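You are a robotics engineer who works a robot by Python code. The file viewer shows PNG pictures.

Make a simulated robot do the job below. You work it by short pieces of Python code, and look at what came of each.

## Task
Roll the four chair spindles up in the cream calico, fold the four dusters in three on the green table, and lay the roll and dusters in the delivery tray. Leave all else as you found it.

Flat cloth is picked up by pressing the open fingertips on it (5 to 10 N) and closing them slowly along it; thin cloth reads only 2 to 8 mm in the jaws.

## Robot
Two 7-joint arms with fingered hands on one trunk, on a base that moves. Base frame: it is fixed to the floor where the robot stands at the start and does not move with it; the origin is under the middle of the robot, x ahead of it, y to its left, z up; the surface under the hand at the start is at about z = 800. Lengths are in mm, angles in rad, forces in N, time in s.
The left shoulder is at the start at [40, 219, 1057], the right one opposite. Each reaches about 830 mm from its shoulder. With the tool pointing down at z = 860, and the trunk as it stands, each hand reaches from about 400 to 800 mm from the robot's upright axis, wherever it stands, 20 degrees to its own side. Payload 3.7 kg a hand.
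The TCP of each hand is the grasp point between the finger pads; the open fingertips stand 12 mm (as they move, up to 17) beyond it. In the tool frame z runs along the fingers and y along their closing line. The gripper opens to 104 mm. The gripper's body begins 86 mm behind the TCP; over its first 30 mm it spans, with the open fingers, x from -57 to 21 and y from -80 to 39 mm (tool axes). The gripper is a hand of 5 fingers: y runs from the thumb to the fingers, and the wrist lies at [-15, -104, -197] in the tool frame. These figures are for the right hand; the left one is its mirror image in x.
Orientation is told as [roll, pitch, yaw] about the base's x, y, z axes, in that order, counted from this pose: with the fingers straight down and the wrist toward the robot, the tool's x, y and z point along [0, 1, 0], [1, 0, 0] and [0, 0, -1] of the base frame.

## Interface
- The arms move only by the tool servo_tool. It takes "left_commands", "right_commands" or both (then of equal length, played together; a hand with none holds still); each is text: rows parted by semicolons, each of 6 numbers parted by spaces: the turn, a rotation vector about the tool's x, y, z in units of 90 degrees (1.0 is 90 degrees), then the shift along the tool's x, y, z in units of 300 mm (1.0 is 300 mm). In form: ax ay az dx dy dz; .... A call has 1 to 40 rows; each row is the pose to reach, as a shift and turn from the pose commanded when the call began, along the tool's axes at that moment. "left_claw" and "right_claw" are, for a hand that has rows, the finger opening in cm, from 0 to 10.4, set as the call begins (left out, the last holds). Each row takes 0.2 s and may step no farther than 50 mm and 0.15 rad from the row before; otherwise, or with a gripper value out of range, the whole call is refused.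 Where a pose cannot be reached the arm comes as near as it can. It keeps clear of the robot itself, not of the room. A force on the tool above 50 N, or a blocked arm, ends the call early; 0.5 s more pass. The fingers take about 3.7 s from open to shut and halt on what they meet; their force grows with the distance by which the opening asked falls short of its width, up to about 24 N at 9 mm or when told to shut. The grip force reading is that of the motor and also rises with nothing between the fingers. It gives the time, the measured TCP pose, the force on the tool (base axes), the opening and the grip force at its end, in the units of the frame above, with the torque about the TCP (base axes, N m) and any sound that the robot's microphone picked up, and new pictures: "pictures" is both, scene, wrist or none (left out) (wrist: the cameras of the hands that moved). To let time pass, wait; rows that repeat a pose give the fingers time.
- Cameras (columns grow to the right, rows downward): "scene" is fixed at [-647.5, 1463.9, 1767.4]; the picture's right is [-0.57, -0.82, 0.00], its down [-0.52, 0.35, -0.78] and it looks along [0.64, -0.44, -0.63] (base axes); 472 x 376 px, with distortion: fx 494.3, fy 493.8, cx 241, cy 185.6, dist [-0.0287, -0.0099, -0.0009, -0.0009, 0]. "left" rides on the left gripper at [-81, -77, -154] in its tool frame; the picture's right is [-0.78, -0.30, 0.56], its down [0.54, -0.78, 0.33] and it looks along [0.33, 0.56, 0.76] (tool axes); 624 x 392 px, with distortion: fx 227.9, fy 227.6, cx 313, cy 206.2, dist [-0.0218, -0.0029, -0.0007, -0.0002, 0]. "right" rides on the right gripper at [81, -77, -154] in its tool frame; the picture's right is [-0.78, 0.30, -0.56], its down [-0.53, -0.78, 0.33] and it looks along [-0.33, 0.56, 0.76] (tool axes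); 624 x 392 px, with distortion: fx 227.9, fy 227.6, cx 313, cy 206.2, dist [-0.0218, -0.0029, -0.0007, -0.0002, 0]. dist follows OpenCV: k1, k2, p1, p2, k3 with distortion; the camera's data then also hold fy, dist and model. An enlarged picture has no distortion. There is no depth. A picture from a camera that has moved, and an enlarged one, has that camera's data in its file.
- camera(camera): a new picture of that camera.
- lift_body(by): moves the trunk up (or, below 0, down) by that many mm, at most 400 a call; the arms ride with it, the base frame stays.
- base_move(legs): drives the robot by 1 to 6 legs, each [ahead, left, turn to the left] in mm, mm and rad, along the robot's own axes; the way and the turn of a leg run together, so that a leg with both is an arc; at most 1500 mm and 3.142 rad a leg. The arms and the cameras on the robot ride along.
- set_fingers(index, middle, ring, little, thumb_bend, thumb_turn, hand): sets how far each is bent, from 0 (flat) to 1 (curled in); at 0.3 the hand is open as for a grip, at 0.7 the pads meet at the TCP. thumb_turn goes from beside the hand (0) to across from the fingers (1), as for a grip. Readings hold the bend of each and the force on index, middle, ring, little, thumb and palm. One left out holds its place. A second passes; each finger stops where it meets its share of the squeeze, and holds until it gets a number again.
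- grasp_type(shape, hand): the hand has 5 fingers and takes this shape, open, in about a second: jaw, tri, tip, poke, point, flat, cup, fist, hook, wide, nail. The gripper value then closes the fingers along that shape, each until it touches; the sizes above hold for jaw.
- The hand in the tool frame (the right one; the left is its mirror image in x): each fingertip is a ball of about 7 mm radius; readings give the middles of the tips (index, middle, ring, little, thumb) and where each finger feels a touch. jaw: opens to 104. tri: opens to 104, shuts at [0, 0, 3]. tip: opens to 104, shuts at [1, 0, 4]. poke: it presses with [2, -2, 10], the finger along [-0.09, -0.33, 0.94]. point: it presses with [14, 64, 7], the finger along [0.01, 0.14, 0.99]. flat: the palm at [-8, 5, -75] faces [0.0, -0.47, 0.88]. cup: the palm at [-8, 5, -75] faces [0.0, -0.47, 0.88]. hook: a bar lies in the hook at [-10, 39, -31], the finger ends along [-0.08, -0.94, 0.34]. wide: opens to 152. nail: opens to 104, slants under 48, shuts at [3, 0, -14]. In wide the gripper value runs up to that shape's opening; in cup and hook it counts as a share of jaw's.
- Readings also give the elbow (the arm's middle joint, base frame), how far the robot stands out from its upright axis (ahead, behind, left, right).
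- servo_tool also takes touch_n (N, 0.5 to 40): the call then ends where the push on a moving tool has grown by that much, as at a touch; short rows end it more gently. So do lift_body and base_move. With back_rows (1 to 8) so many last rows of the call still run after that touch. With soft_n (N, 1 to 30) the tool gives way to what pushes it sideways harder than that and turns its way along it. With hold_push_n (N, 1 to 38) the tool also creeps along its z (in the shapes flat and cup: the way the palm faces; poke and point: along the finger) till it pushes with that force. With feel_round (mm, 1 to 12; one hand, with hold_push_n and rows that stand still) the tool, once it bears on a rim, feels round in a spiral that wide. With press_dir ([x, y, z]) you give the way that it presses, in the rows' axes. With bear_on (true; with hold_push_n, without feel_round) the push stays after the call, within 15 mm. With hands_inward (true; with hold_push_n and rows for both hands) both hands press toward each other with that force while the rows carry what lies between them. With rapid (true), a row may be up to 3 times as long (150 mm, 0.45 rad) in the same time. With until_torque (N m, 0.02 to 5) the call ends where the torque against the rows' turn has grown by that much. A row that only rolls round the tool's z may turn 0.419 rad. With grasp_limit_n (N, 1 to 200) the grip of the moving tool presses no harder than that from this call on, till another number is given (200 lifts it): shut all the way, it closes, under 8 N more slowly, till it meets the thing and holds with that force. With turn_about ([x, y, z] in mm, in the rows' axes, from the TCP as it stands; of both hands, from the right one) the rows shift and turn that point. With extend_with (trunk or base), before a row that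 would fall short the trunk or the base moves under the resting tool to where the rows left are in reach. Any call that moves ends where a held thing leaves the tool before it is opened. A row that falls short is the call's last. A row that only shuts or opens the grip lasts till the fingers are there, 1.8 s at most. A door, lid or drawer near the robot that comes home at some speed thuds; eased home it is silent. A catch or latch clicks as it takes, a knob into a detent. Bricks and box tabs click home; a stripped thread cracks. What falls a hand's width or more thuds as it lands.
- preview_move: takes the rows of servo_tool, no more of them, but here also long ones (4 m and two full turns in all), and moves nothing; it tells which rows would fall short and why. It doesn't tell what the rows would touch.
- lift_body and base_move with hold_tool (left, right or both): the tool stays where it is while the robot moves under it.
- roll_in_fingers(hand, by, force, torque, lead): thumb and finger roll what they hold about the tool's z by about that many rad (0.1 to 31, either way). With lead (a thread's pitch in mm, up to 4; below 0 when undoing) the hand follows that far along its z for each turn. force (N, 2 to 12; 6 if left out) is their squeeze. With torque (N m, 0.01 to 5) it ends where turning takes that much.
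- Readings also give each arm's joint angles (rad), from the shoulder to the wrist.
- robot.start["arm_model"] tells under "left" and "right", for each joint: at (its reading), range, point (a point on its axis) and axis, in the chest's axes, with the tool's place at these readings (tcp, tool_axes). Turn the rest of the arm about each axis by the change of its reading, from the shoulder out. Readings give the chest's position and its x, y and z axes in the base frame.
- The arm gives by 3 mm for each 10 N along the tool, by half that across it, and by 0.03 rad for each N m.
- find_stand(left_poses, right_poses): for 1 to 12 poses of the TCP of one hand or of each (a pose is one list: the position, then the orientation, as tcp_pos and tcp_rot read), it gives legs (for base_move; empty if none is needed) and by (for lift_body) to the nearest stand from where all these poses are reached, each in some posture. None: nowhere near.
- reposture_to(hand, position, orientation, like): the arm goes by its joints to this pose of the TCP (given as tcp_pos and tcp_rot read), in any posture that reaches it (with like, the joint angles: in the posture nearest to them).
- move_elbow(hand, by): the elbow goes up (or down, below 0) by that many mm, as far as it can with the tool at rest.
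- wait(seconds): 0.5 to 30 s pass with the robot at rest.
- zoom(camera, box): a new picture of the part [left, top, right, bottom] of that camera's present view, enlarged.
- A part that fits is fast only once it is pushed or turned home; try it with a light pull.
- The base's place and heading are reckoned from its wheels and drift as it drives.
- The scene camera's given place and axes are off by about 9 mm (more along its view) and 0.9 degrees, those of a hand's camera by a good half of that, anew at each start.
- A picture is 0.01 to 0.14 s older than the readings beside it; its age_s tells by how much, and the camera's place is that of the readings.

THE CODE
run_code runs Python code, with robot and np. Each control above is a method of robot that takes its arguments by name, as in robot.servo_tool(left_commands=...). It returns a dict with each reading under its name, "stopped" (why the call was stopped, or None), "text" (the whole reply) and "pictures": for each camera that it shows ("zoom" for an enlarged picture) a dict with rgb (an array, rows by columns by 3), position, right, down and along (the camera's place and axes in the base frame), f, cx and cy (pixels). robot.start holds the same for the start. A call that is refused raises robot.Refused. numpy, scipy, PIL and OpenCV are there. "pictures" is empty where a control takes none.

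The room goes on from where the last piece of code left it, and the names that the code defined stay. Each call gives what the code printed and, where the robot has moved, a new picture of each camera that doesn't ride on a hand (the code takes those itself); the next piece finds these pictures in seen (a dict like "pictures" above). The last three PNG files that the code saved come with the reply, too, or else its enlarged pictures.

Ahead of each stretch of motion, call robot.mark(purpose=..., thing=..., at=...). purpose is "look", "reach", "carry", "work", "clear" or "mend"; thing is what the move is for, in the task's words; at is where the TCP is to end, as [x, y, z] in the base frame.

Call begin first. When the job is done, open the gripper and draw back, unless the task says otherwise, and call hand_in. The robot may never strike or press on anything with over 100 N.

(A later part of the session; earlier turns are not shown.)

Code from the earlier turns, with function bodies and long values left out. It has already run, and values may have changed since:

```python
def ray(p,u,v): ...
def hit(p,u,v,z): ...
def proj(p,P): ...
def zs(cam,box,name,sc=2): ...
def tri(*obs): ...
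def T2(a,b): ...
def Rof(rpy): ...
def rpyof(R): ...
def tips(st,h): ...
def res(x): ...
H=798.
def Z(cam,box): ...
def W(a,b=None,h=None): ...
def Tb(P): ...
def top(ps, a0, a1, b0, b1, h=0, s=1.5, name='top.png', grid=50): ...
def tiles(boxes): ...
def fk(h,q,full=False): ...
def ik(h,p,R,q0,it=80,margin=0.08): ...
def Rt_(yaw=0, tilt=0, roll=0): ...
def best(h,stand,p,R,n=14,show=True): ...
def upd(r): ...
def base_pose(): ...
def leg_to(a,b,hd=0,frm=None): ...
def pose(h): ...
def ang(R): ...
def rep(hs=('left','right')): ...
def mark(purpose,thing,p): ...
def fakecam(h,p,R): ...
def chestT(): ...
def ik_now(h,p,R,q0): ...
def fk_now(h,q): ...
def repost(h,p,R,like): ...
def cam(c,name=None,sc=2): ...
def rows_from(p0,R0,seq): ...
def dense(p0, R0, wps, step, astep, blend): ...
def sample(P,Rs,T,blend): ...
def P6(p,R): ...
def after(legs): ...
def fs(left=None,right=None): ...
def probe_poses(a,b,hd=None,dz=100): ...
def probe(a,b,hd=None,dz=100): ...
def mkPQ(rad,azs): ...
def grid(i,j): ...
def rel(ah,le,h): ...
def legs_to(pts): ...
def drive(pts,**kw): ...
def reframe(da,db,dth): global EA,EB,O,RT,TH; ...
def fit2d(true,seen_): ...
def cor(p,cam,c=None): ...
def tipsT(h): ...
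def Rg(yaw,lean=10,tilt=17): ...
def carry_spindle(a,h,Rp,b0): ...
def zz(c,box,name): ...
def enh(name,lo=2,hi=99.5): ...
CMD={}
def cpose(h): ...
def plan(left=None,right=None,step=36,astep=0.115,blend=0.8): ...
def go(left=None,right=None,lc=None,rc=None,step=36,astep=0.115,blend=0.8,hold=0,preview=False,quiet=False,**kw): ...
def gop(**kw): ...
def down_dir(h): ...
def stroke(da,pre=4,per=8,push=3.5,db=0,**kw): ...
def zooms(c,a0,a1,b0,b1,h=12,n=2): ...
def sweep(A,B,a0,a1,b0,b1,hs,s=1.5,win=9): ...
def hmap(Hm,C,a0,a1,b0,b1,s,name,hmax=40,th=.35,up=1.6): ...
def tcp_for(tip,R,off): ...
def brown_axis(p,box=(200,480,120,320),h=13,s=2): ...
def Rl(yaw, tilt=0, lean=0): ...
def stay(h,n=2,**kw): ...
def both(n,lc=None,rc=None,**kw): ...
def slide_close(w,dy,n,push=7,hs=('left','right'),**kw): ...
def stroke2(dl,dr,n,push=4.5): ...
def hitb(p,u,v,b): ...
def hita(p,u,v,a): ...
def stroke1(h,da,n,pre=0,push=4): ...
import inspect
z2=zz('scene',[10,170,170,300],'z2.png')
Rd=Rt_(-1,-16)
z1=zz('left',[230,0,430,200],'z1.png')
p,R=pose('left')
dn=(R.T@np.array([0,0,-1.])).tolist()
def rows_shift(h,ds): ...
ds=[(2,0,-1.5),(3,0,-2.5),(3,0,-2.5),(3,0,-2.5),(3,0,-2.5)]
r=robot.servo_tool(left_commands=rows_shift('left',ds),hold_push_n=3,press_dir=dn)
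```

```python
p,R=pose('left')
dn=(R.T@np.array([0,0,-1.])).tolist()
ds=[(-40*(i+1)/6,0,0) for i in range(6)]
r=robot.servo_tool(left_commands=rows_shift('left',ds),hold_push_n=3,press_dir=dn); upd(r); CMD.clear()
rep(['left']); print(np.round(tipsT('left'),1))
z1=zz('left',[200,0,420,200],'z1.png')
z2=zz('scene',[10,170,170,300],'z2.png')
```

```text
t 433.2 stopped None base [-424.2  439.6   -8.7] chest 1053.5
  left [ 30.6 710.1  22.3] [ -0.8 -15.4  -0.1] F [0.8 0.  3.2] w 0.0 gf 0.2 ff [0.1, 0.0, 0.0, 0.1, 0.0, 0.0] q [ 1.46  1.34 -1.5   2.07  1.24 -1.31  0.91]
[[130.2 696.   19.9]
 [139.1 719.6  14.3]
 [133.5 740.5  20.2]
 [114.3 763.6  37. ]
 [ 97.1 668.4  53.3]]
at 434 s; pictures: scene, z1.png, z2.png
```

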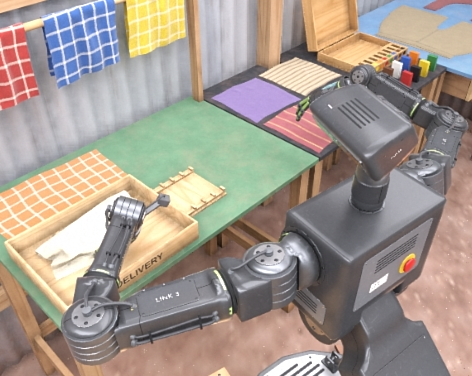

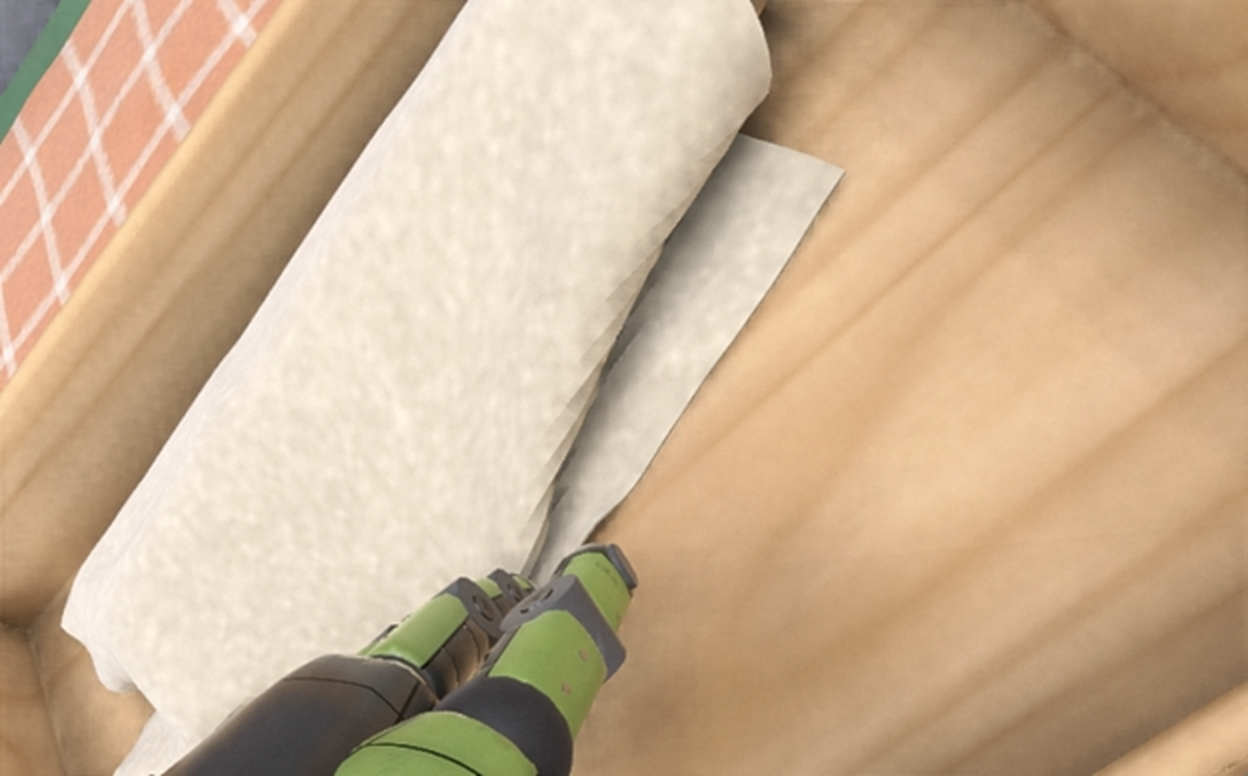

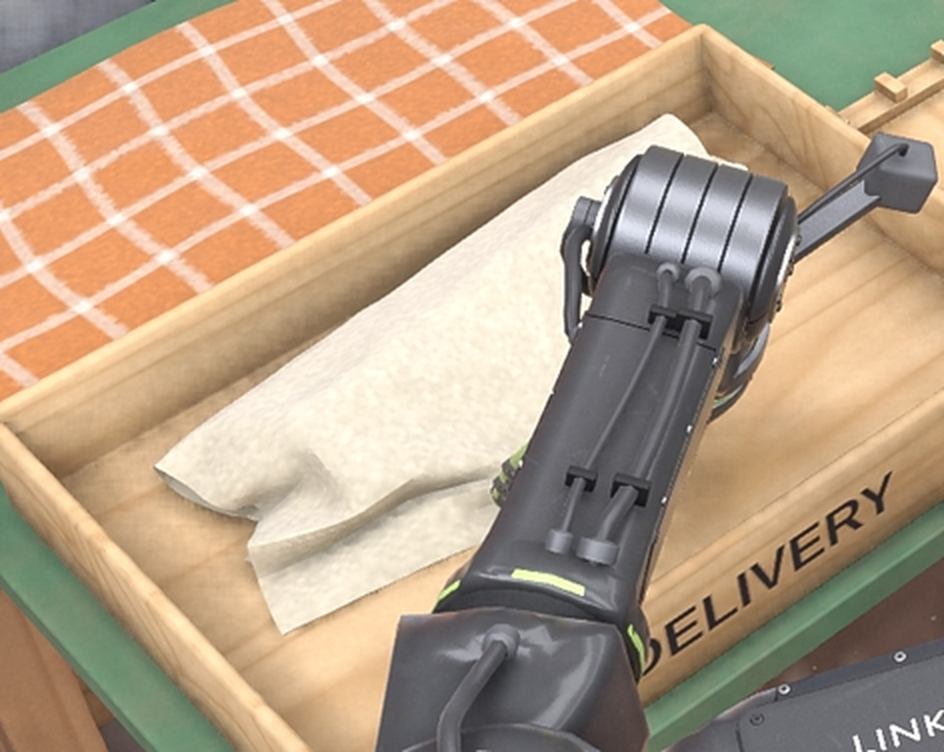

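```python
pl=cam('left','l.png')
z3=zz('left',[280,0,440,120],'z3.png')
t=top([z1,z2],60,340,520,920,h=12,s=2.4,name='top.png')
for nm,(u,v) in dict(apr_corner=(843,172),fold=(740,132),fold2=(660,250),fold3=(560,470),edge1=(632,492),edge2=(590,540),farL=(62,625)).items():
    for hh in (10,25,40):
        print(nm,hh,np.round(Tb(hit(z1,u/2,v/2,H+hh)),0),end=' | ')
    print()
for nm,(u,v) in dict(farL=(155,468),nearL=(283,634),midL=(248,545),nL2=(257,520),pl1=(410,480),pl2=(490,485),edge=(480,555),farR=(668,115)).items():
    for hh in (10,25,40):
        print(nm,hh,np.round(Tb(hit(z2,u/2,v/2,H+hh)),0),end=' | ')
    print()
```

```text
apr_corner 10 [166. 576.  10.] | apr_corner 25 [152. 580.  25.] | apr_corner 40 [138. 585.  40.] | 
fold 10 [198. 586.  10.] | fold 25 [182. 589.  25.] | fold 40 [165. 593.  40.] | 
fold2 10 [190. 617.  10.] | fold2 25 [174. 618.  25.] | fold2 40 [158. 619.  40.] | 
fold3 10 [159. 670.  10.] | fold3 25 [146. 667.  25.] | fold3 40 [132. 664.  40.] | 
edge1 10 [138. 658.  10.] | edge1 25 [126. 655.  25.] | edge1 40 [115. 653.  40.] | 
edge2 10 [136. 673.  10.] | edge2 25 [124. 670.  25.] | edge2 40 [113. 666.  40.] | 
farL 10 [274. 872.  10.] | farL 25 [251. 852.  25.] | farL 40 [228. 832.  40.] | 
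farL 10 [282. 861.  10.] | farL 25 [266. 866.  25.] | farL 40 [250. 870.  40.] | 
nearL 10 [152. 872.  10.] | nearL 25 [139. 876.  25.] | nearL 40 [125. 880.  40.] | 
midL 10 [209. 856.  10.] | midL 25 [194. 860.  25.] | midL 40 [180. 865.  40.] | 
nL2 10 [220. 846.  10.] | nL2 25 [205. 850.  25.] | nL2 40 [190. 855.  40.] | 
pl1 10 [191. 785.  10.] | pl1 25 [177. 791.  25.] | pl1 40 [162. 796.  40.] | 
pl2 10 [162. 762.  10.] | pl2 25 [148. 768.  25.] | pl2 40 [134. 774.  40.] | 
edge 10 [129. 788.  10.] | edge 25 [116. 794.  25.] | edge 40 [102. 799.  40.] | 
farR 10 [319. 550.  10.] | farR 25 [303. 560.  25.] | farR 40 [286. 569.  40.] |
at 437 s; pictures: l.png, z3.png, top.png
```

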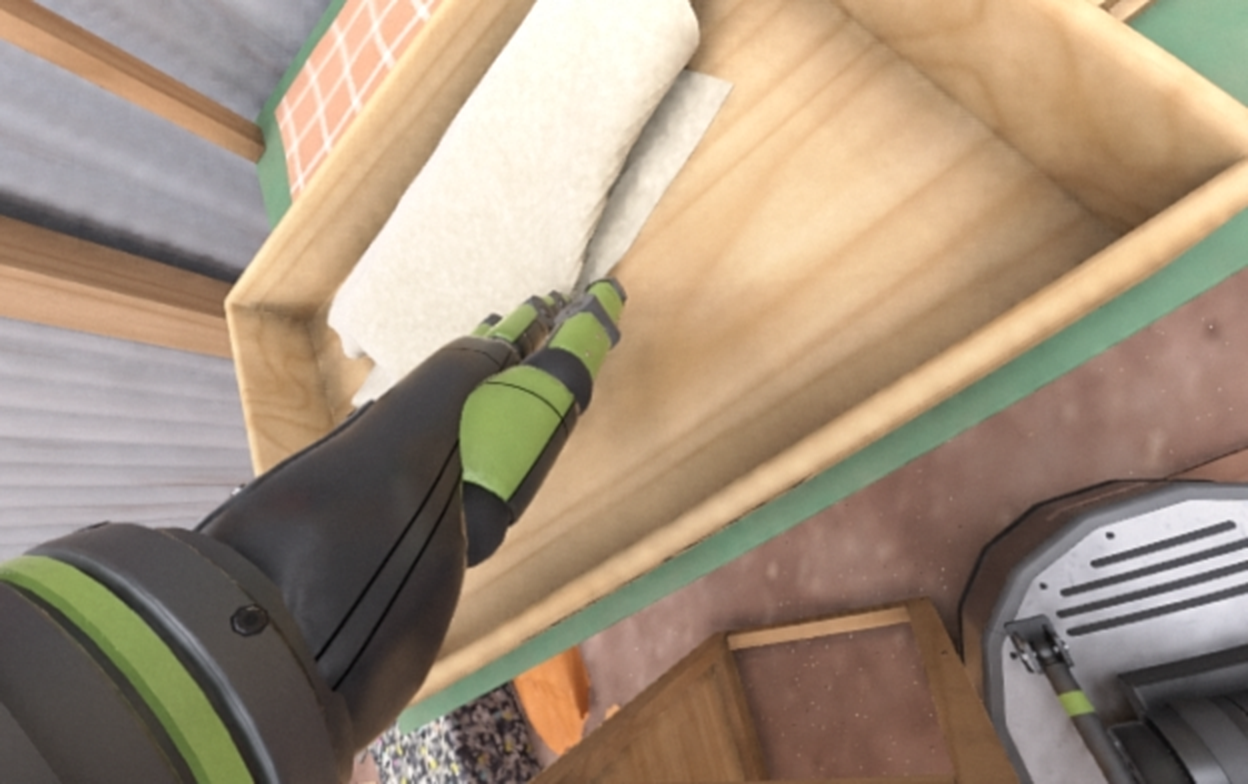

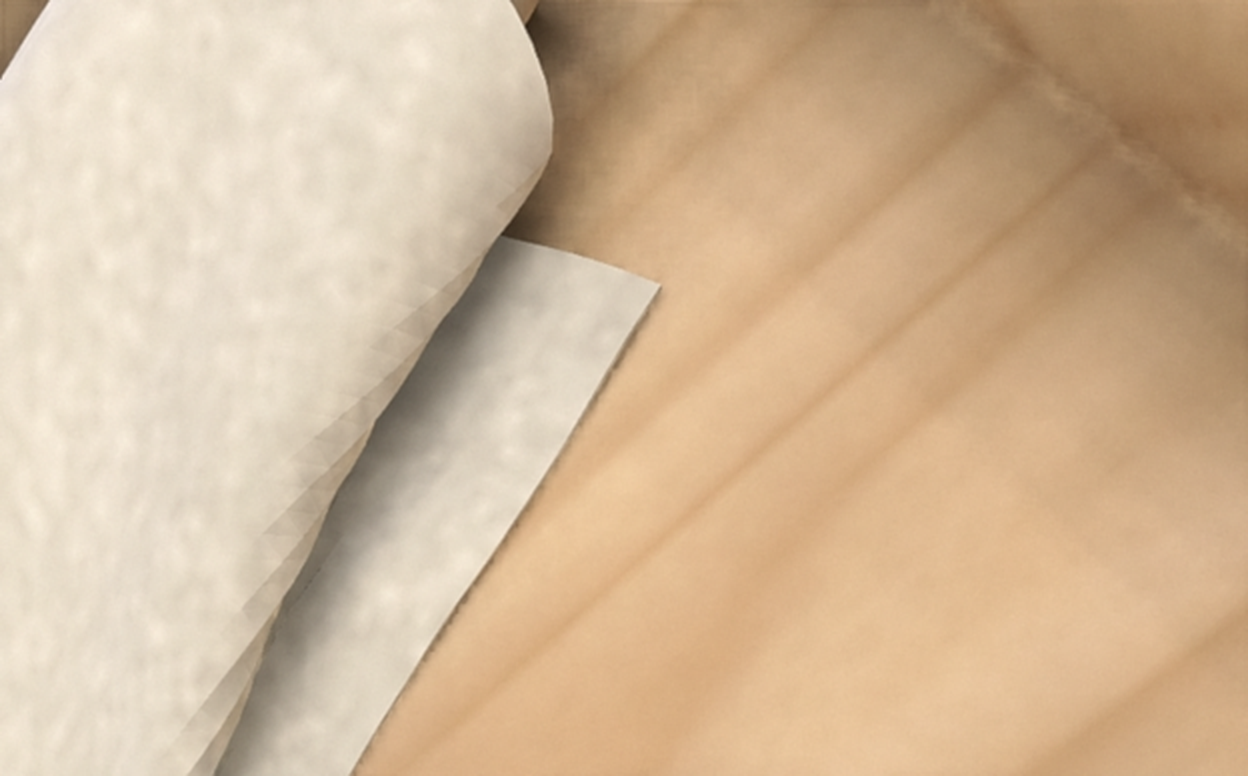

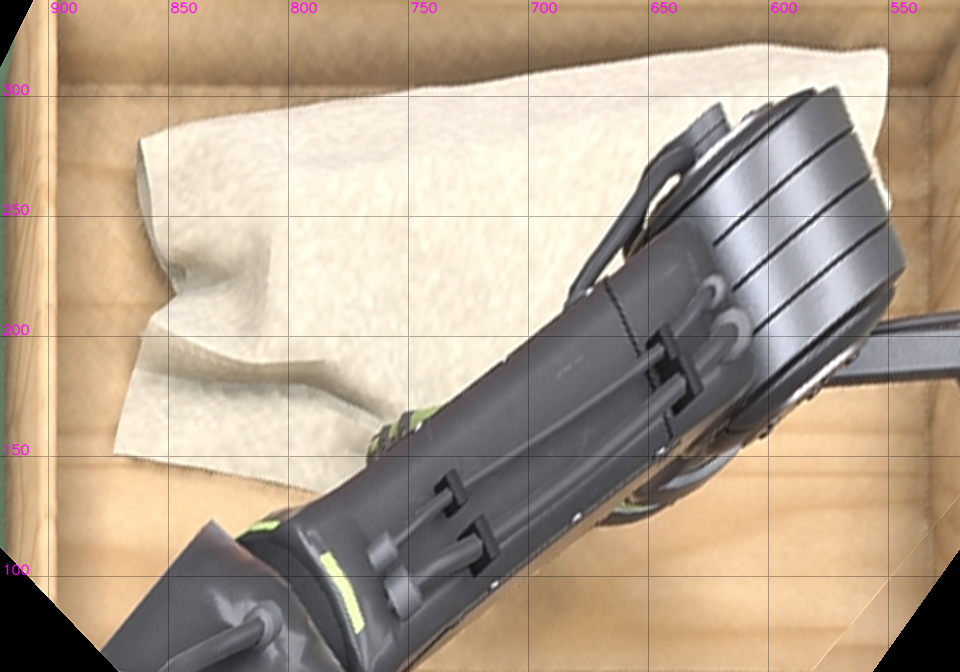

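```python
p,R=pose('left')
dn=(R.T@np.array([0,0,-1.])).tolist()
mark('work','calico roll: draw the outer end tight',[0,710,22])
ds=[(-32*(i+1)/5,0,0) for i in range(5)]
r=robot.servo_tool(left_commands=rows_shift('left',ds),hold_push_n=3,press_dir=dn); upd(r); CMD.clear()
rep(['left']); print(np.round(tipsT('left'),1)); print([l for l in r['text'].split('\n') if 'heard' in l])
z1=zz('left',[170,0,390,200],'z1.png')
z2=zz('scene',[10,170,170,300],'z2.png')
t=top([z2],60,340,520,920,h=12,s=2.4,name='top.png')
```

```text
t 439.0 stopped None base [-424.2  439.6   -8.7] chest 1053.4
  left [ -2.3 710.1  22.7] [ -0.8 -15.3   0.2] F [0.9 0.3 3.6] w 0.0 gf 0.1 ff [0.0, 0.0, 0.0, 0.1, 0.0, 0.0] q [ 1.45  1.42 -1.49  2.2   1.22 -1.32  0.96]
[[ 97.3 695.9  20.5]
 [105.7 719.4  13.5]
 [100.6 740.5  21. ]
 [ 81.4 763.5  37.8]
 [ 64.2 668.2  53.6]]
[]
at 440 s; pictures: scene, z1.png, z2.png, top.png
```

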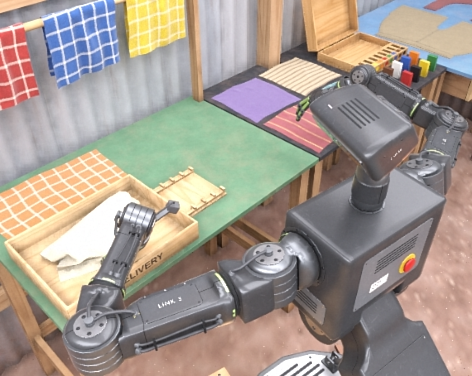

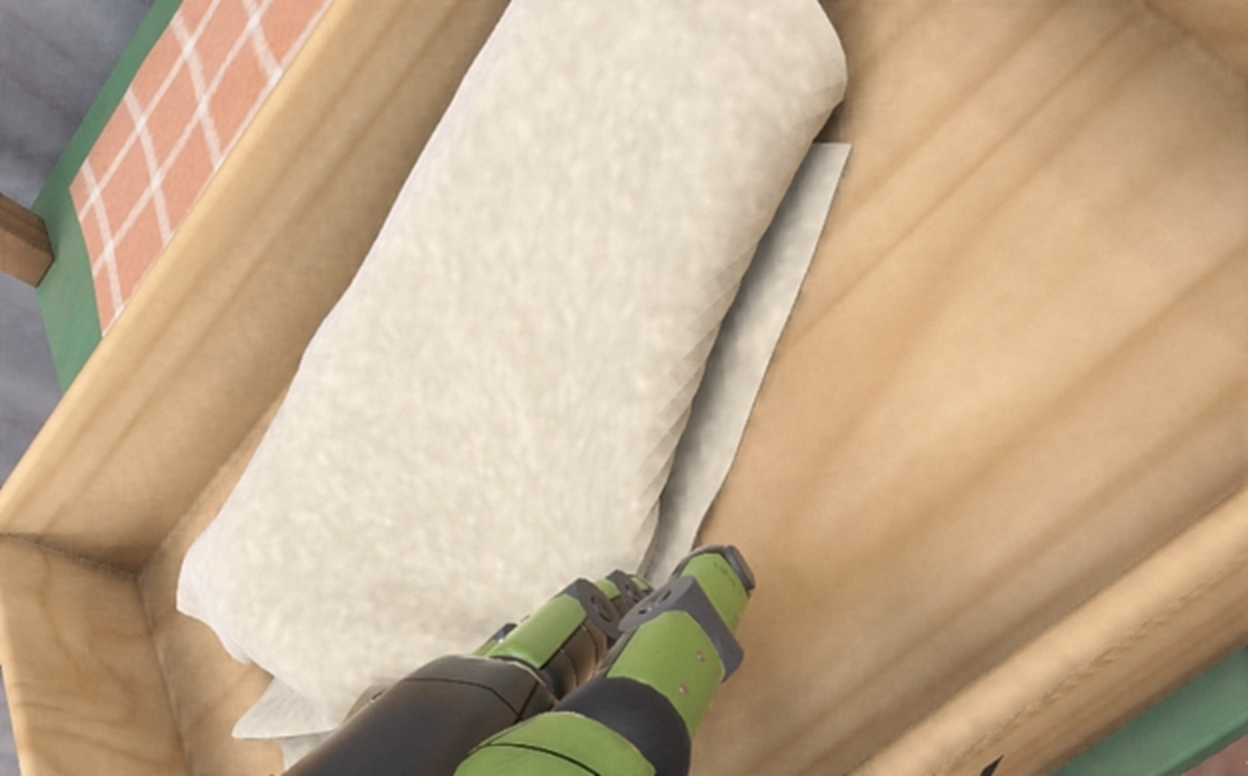

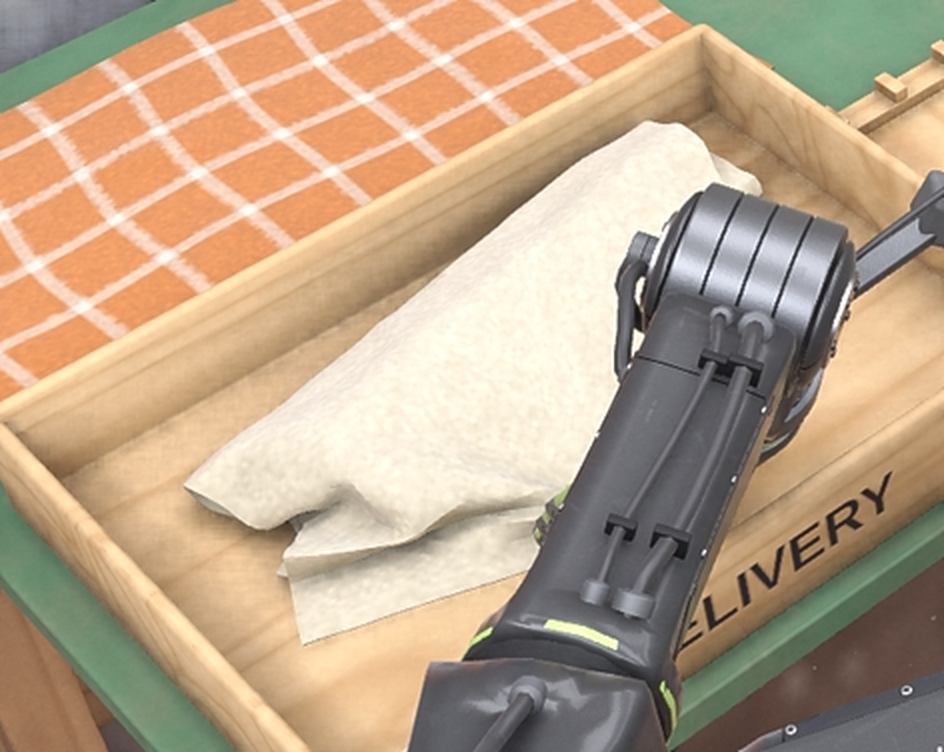

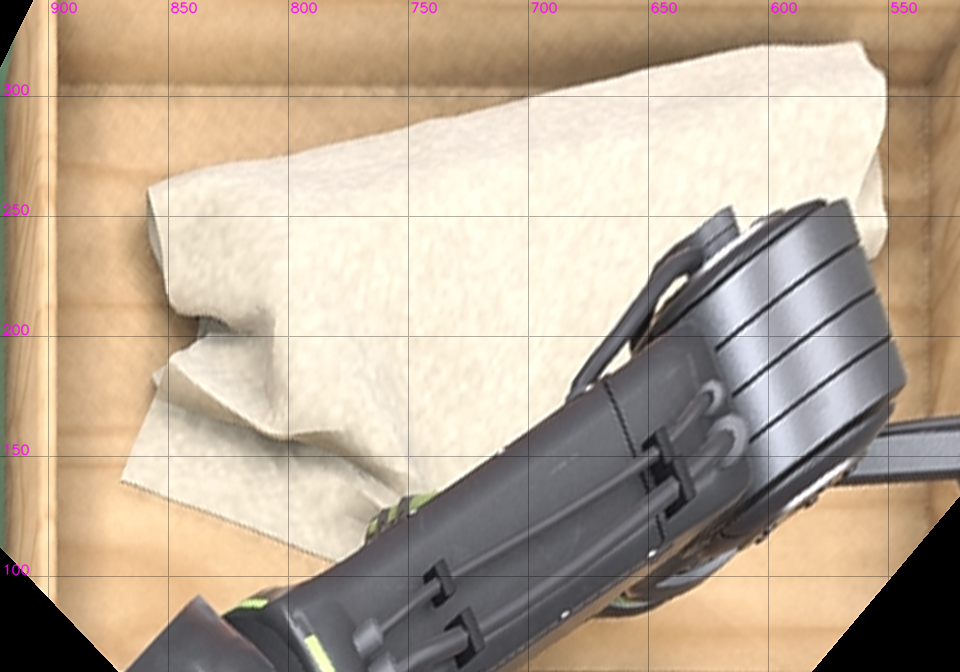

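```python
mark('reach','calico roll',[170,715,130])
r=gop(left=[((5,710,50),Rt_(-1,-14),14),((90,713,125),Rt_(4,5)),((150,715,140),Rt_(8,15))])
r=robot.grasp_type(shape='jaw',hand='left'); upd(r); rep(['left'])
pl=cam('left','l.png')
z1=zz('left',[190,60,430,300],'z1.png')
z2=zz('scene',[10,170,170,300],'z2.png')
```

```text
9 rows; every row is in reach
t 443.0 stopped None base [-424.3  439.6   -8.7] chest 1054.6
  left [151.3 715.4 137.2] [ 7.9 14.4  0.1] F [ 0.2 -0.2  0.6] w 0.0 gf 0.0 ff [0.1, 0.1, 0.0, 0.0, 0.0, 0.1] q [ 1.55  1.25 -1.39  2.    0.84 -1.27  1.11]
t 444.0 stopped None base [-424.2  439.6   -8.7] chest 1054.6
  left [151.1 715.5 136.8] [ 7.9 14.4  0.2] F [ 0.2 -0.1  0.5] w 99.9 gf 0.0 ff [0.0, 0.0, 0.1, 0.0, 0.0, 0.0] q [ 1.55  1.25 -1.39  2.    0.84 -1.27  1.11]
at 446 s; pictures: scene, l.png, z1.png, z2.png
```

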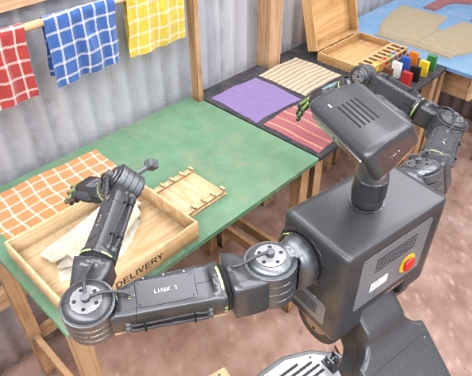

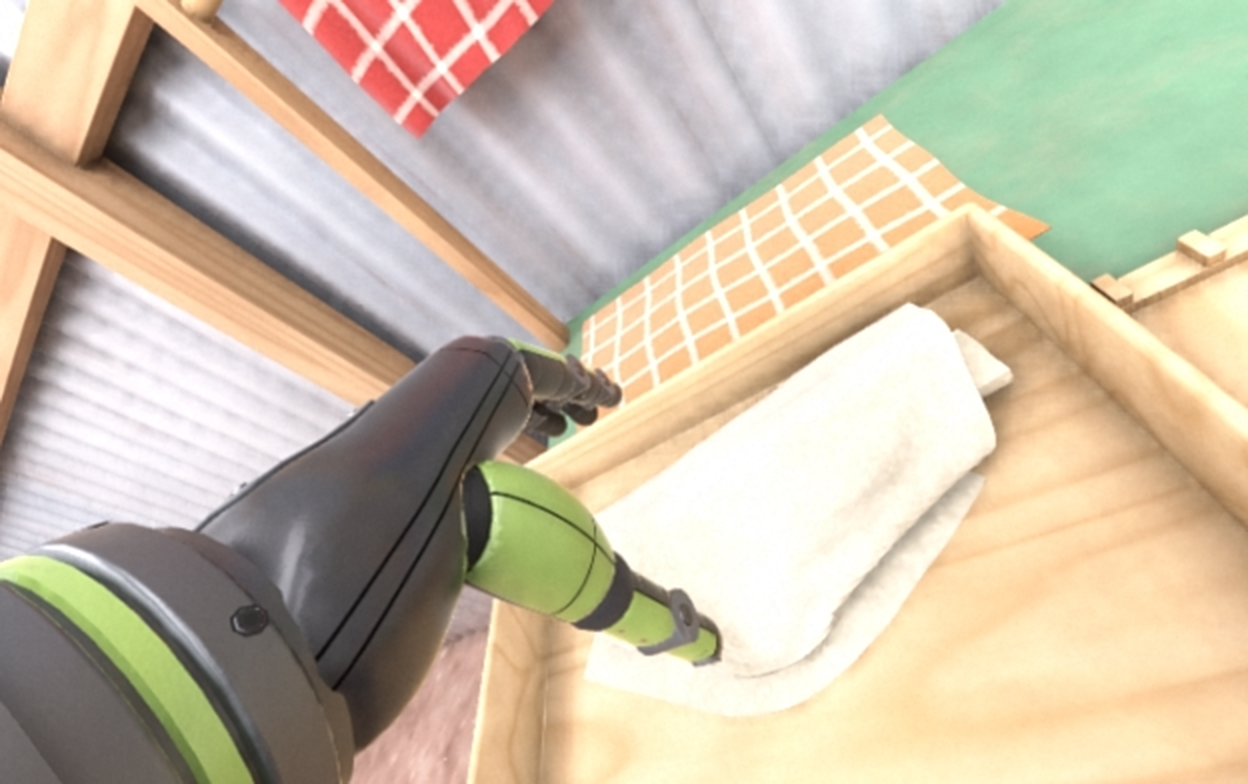

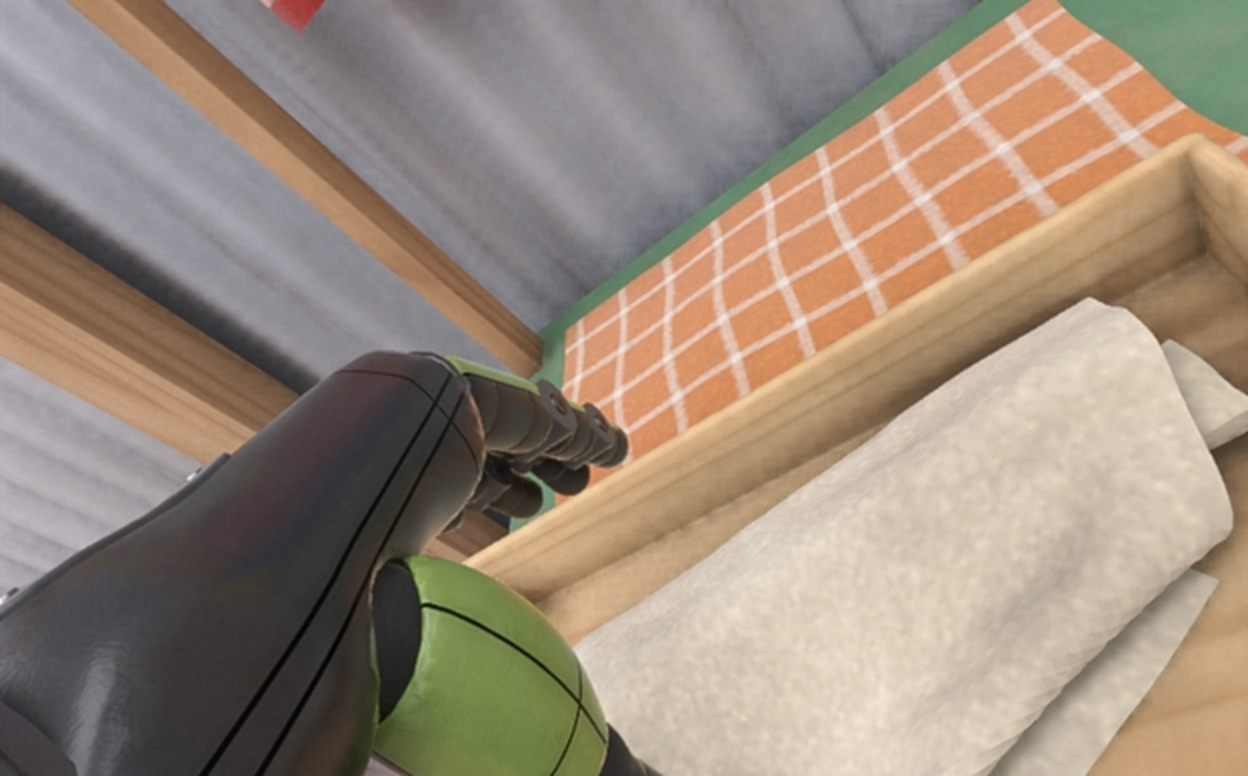

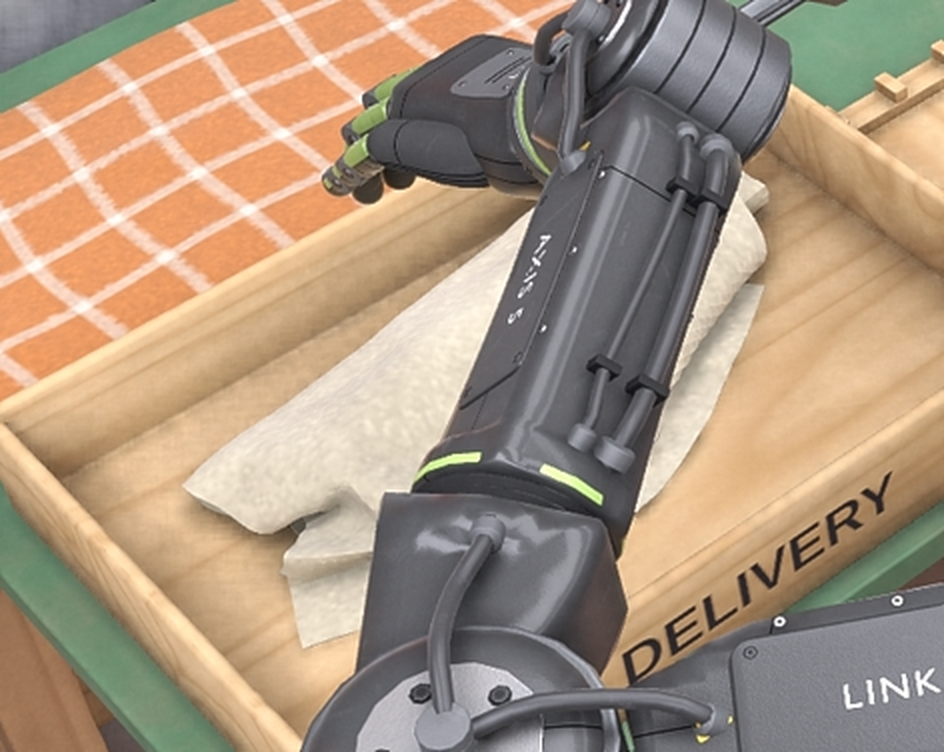

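```python
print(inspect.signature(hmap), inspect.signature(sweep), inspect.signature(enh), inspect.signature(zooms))
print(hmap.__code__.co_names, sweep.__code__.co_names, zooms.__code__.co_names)
zA=zz('left',[280,130,520,370],'z1.png')
zB=zz('left',[400,130,540,260],'z3.png')
t=top([zA],60,340,520,920,h=25,s=2.8,name='top.png')
```

```text
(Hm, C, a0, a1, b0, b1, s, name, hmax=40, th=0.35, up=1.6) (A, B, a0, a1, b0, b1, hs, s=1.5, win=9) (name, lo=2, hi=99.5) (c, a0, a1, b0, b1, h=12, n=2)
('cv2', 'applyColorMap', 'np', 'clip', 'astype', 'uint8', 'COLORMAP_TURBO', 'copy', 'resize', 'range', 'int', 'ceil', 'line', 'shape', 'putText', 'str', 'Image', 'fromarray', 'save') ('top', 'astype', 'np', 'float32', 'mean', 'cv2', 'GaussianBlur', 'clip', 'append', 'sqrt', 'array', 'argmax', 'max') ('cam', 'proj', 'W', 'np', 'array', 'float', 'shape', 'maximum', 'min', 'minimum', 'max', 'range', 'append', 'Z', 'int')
at 449 s; pictures: z1.png, z3.png, top.png
```

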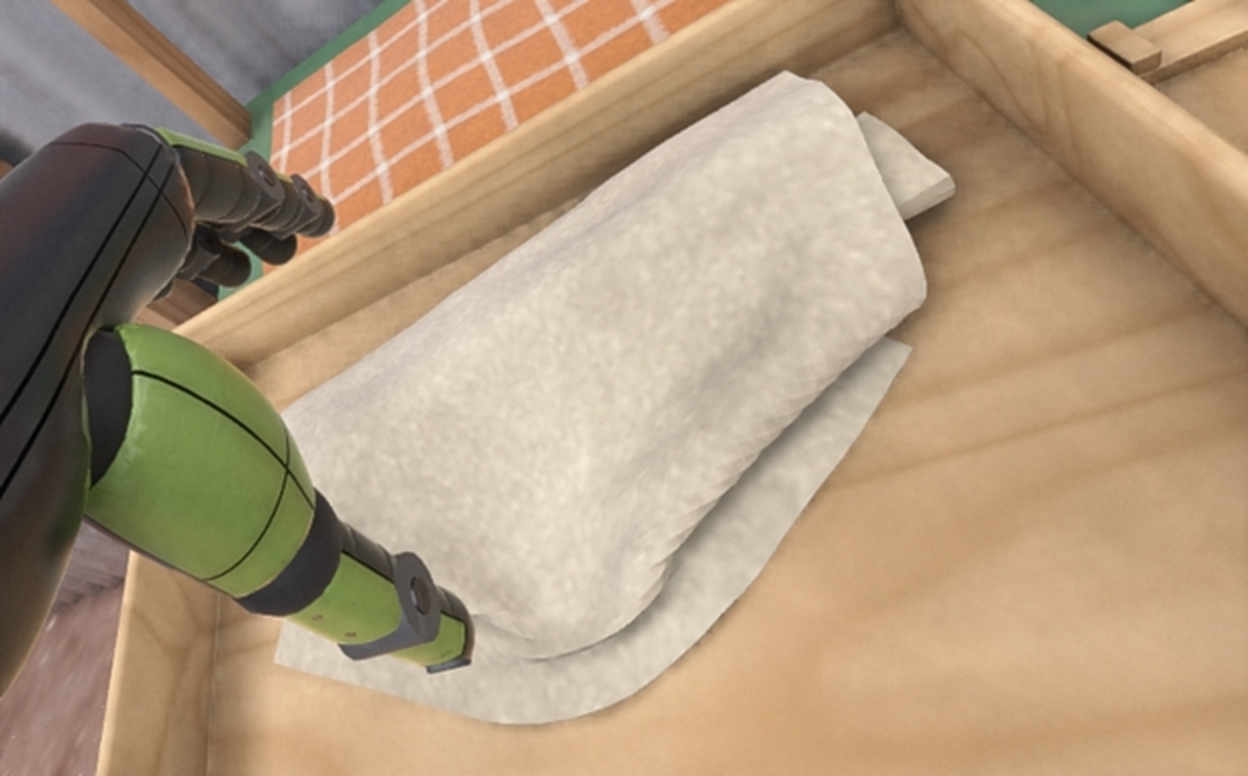

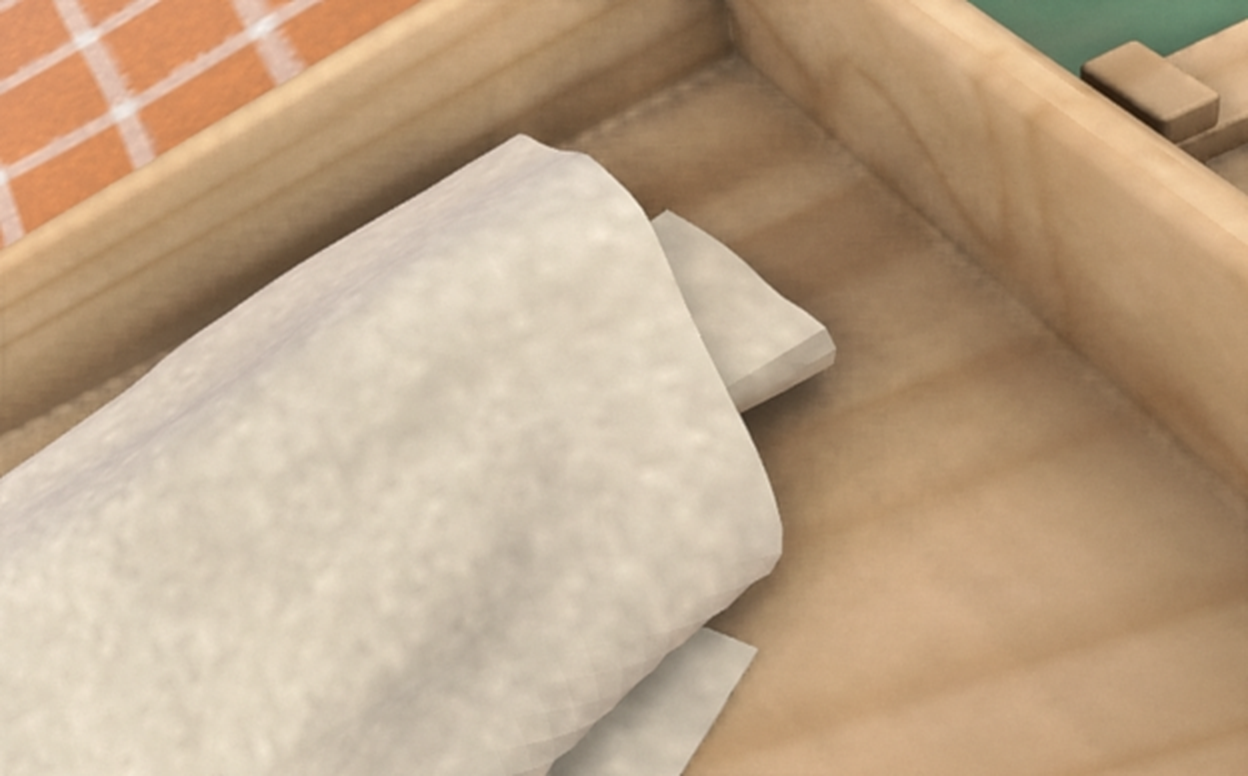

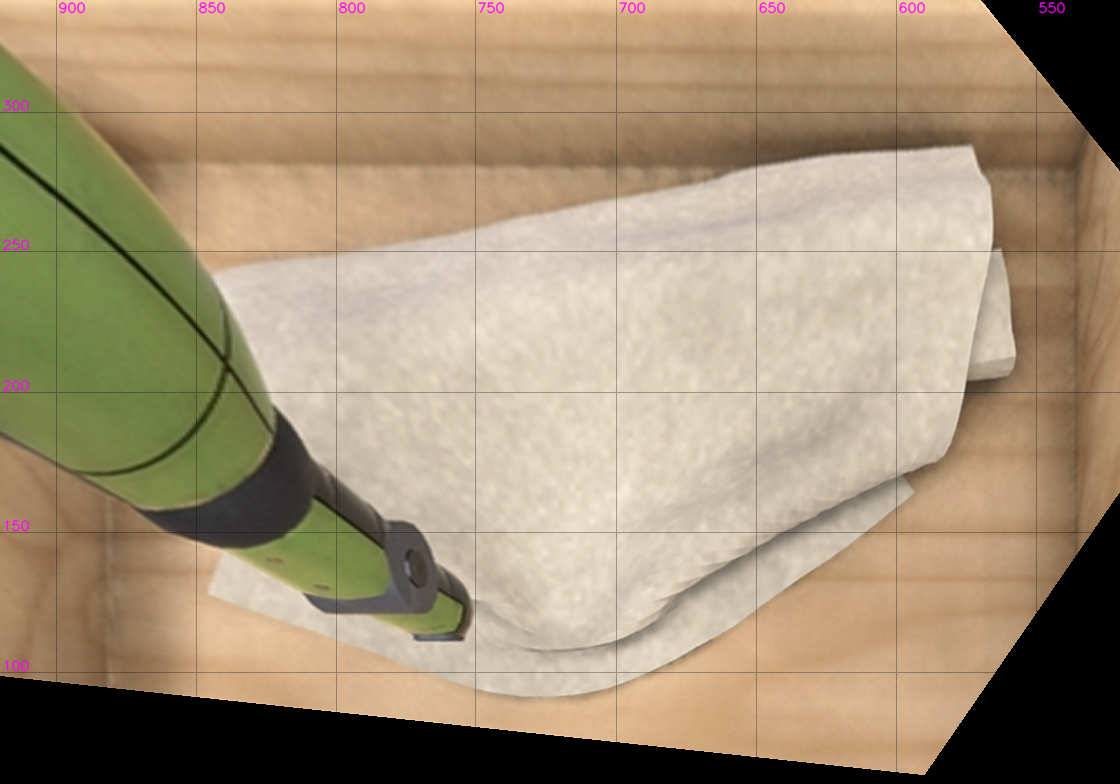

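```python
A=zooms('left',90,310,560,860,h=25,n=2)
Bs=[zz('scene',[35,215,100,280],'z2.png'),Z('scene',[70,185,150,260])]
hs=np.arange(6,70,1.0)
try:
    Hm,C=sweep(A,Bs,90,320,550,880,hs)
    hmap(Hm,C,90,320,550,880,1.5,'hm.png',hmax=65)
except Exception as e:
    import traceback; traceback.print_exc()
```

```text
at 453 s; pictures: z2.png, hm.png
```

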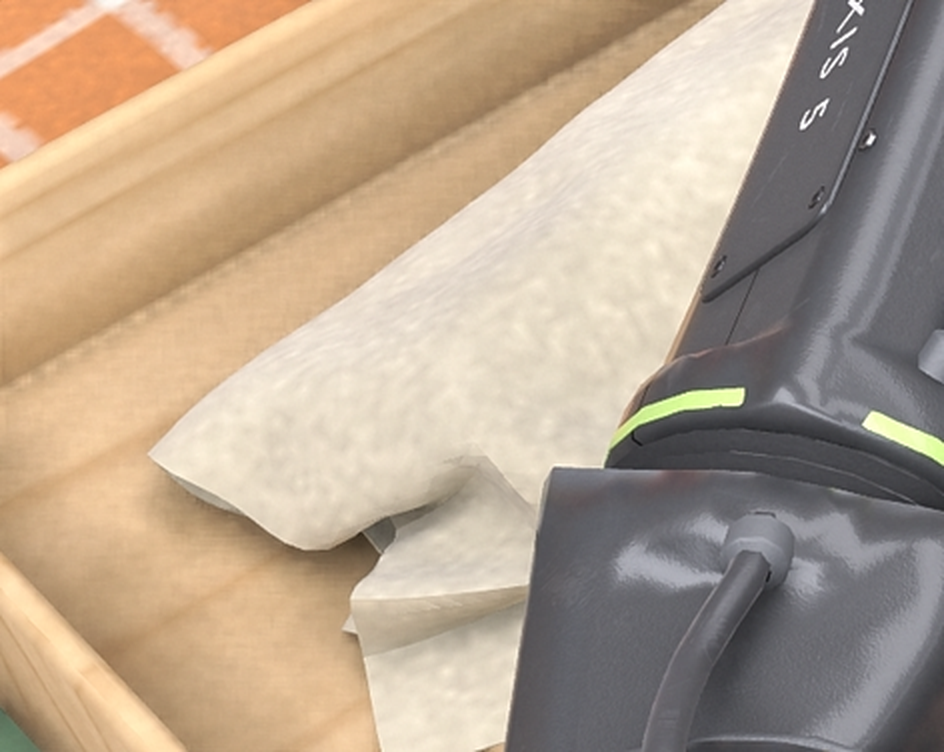

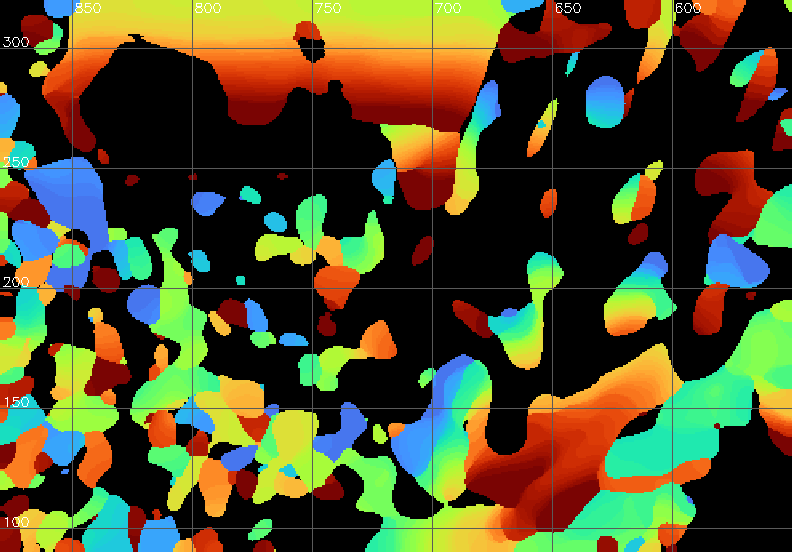

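```python
mark('reach','calico roll',[229,701,21])
Rg=Rt_(11,4)
r=gop(left=[((222,702,92),Rg),((229,701,62),Rg,20),((229,701,36),Rg,13)],lc=90)
print(np.round(tipsT('left'),1))
r=go(left=[((229,701,21),Rg,5)],touch_n=3)
print(np.round(tipsT('left'),1))
z1=zz('left',[220,60,480,330],'z1.png')
z2=zz('scene',[10,170,170,300],'z2.png')
```

```text
8 rows; every row is in reach
t 455.0 stopped None base [-424.3  439.6   -8.7] chest 1052.6
  left [228.7 700.7  35.6] [10.9  3.9 -0.1] F [ 0.2 -0.1  0.1] w 90.1 gf 0.0 ff [0.0, 0.1, 0.0, 0.1, 0.0, 0.0] q [ 1.44  0.97 -1.48  1.53  0.9  -1.14  1.04]
[[280.9 704.8  35.3]
 [277.1 720.6  35.4]
 [274.1 737.2  38.6]
 [269.9 752.4  55.6]
 [177.7 690.8  29.3]]
t 456.5 stopped None base [-424.2  439.6   -8.7] chest 1052.6
  left [229.2 701.2  21.2] [10.9  3.9  0. ] F [0.3 0.1 0.5] w 90.1 gf 0.1 ff [0.0, 0.0, 0.0, 0.0, 0.1, 0.1] q [ 1.41  0.97 -1.48  1.52  0.88 -1.12  1.05]
[[281.4 705.3  20.9]
 [277.6 721.1  21. ]
 [274.6 737.7  24.2]
 [270.4 752.9  41.3]
 [178.2 691.3  14.9]]
at 458 s; pictures: scene, z1.png, z2.png
```

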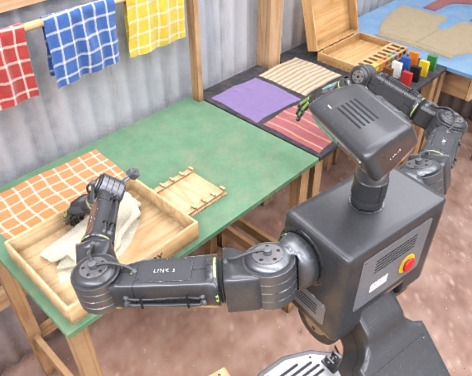

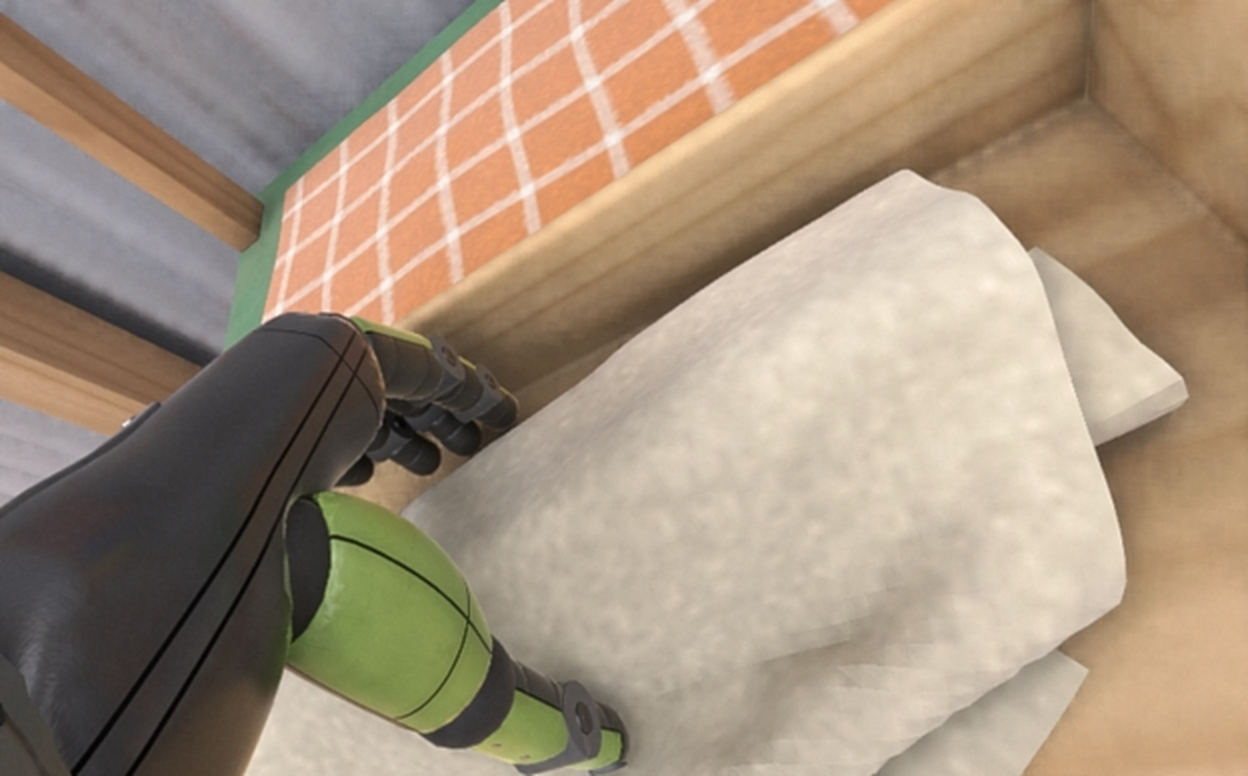

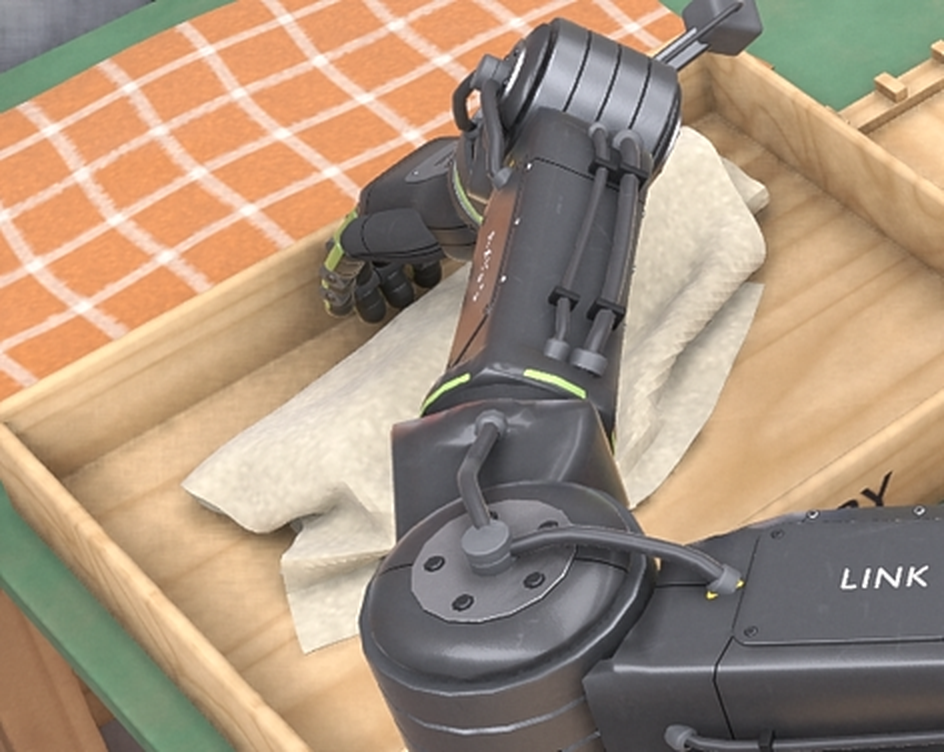

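```python
Rg=Rt_(11,1)
r=go(left=[((229,701,19.5),Rg,1)],lc=62,grasp_limit_n=12,hold=3)
print(np.round(tipsT('left'),1))
r=stay('left',7,c=22,grasp_limit_n=12); rep(['left'])
print(np.round(tipsT('left'),1)); print([l for l in r['text'].split('\n') if 'heard' in l])
z1=zz('left',[220,60,480,330],'z1.png')
z2=zz('scene',[10,170,170,300],'z2.png')
```

```text
t 461.3 stopped None base [-424.2  439.6   -8.7] chest 1052.6
  left [229.3 700.7  20.1] [11.3  1.3 -0. ] F [-0.  -0.1  0.3] w 68.8 gf 11.8 ff [0.4, 0.5, 0.2, 0.1, 0.5, 0.0] q [ 1.42  0.94 -1.47  1.48  0.93 -1.14  1.01]
[[271.9 703.5  17.2]
 [267.  719.8  17.2]
 [263.8 736.3  20.2]
 [258.6 750.2  33.8]
 [187.1 691.3  15.6]]
t 463.1 stopped None base [-424.2  439.6   -8.7] chest 1052.6
  left [229.4 700.6  20.4] [11.3  1.3 -0. ] F [ 0.2 -0.2  0. ] w 66.3 gf 12.2 ff [0.5, 0.6, 0.1, 0.0, 0.3, 0.0] q [ 1.42  0.95 -1.47  1.48  0.93 -1.14  1.01]
[[272.  703.4  17.5]
 [267.1 719.8  17.5]
 [263.9 736.3  20.5]
 [255.8 749.5  34.6]
 [189.3 692.1  16.8]]
[]
at 464 s; pictures: scene, z1.png, z2.png
```

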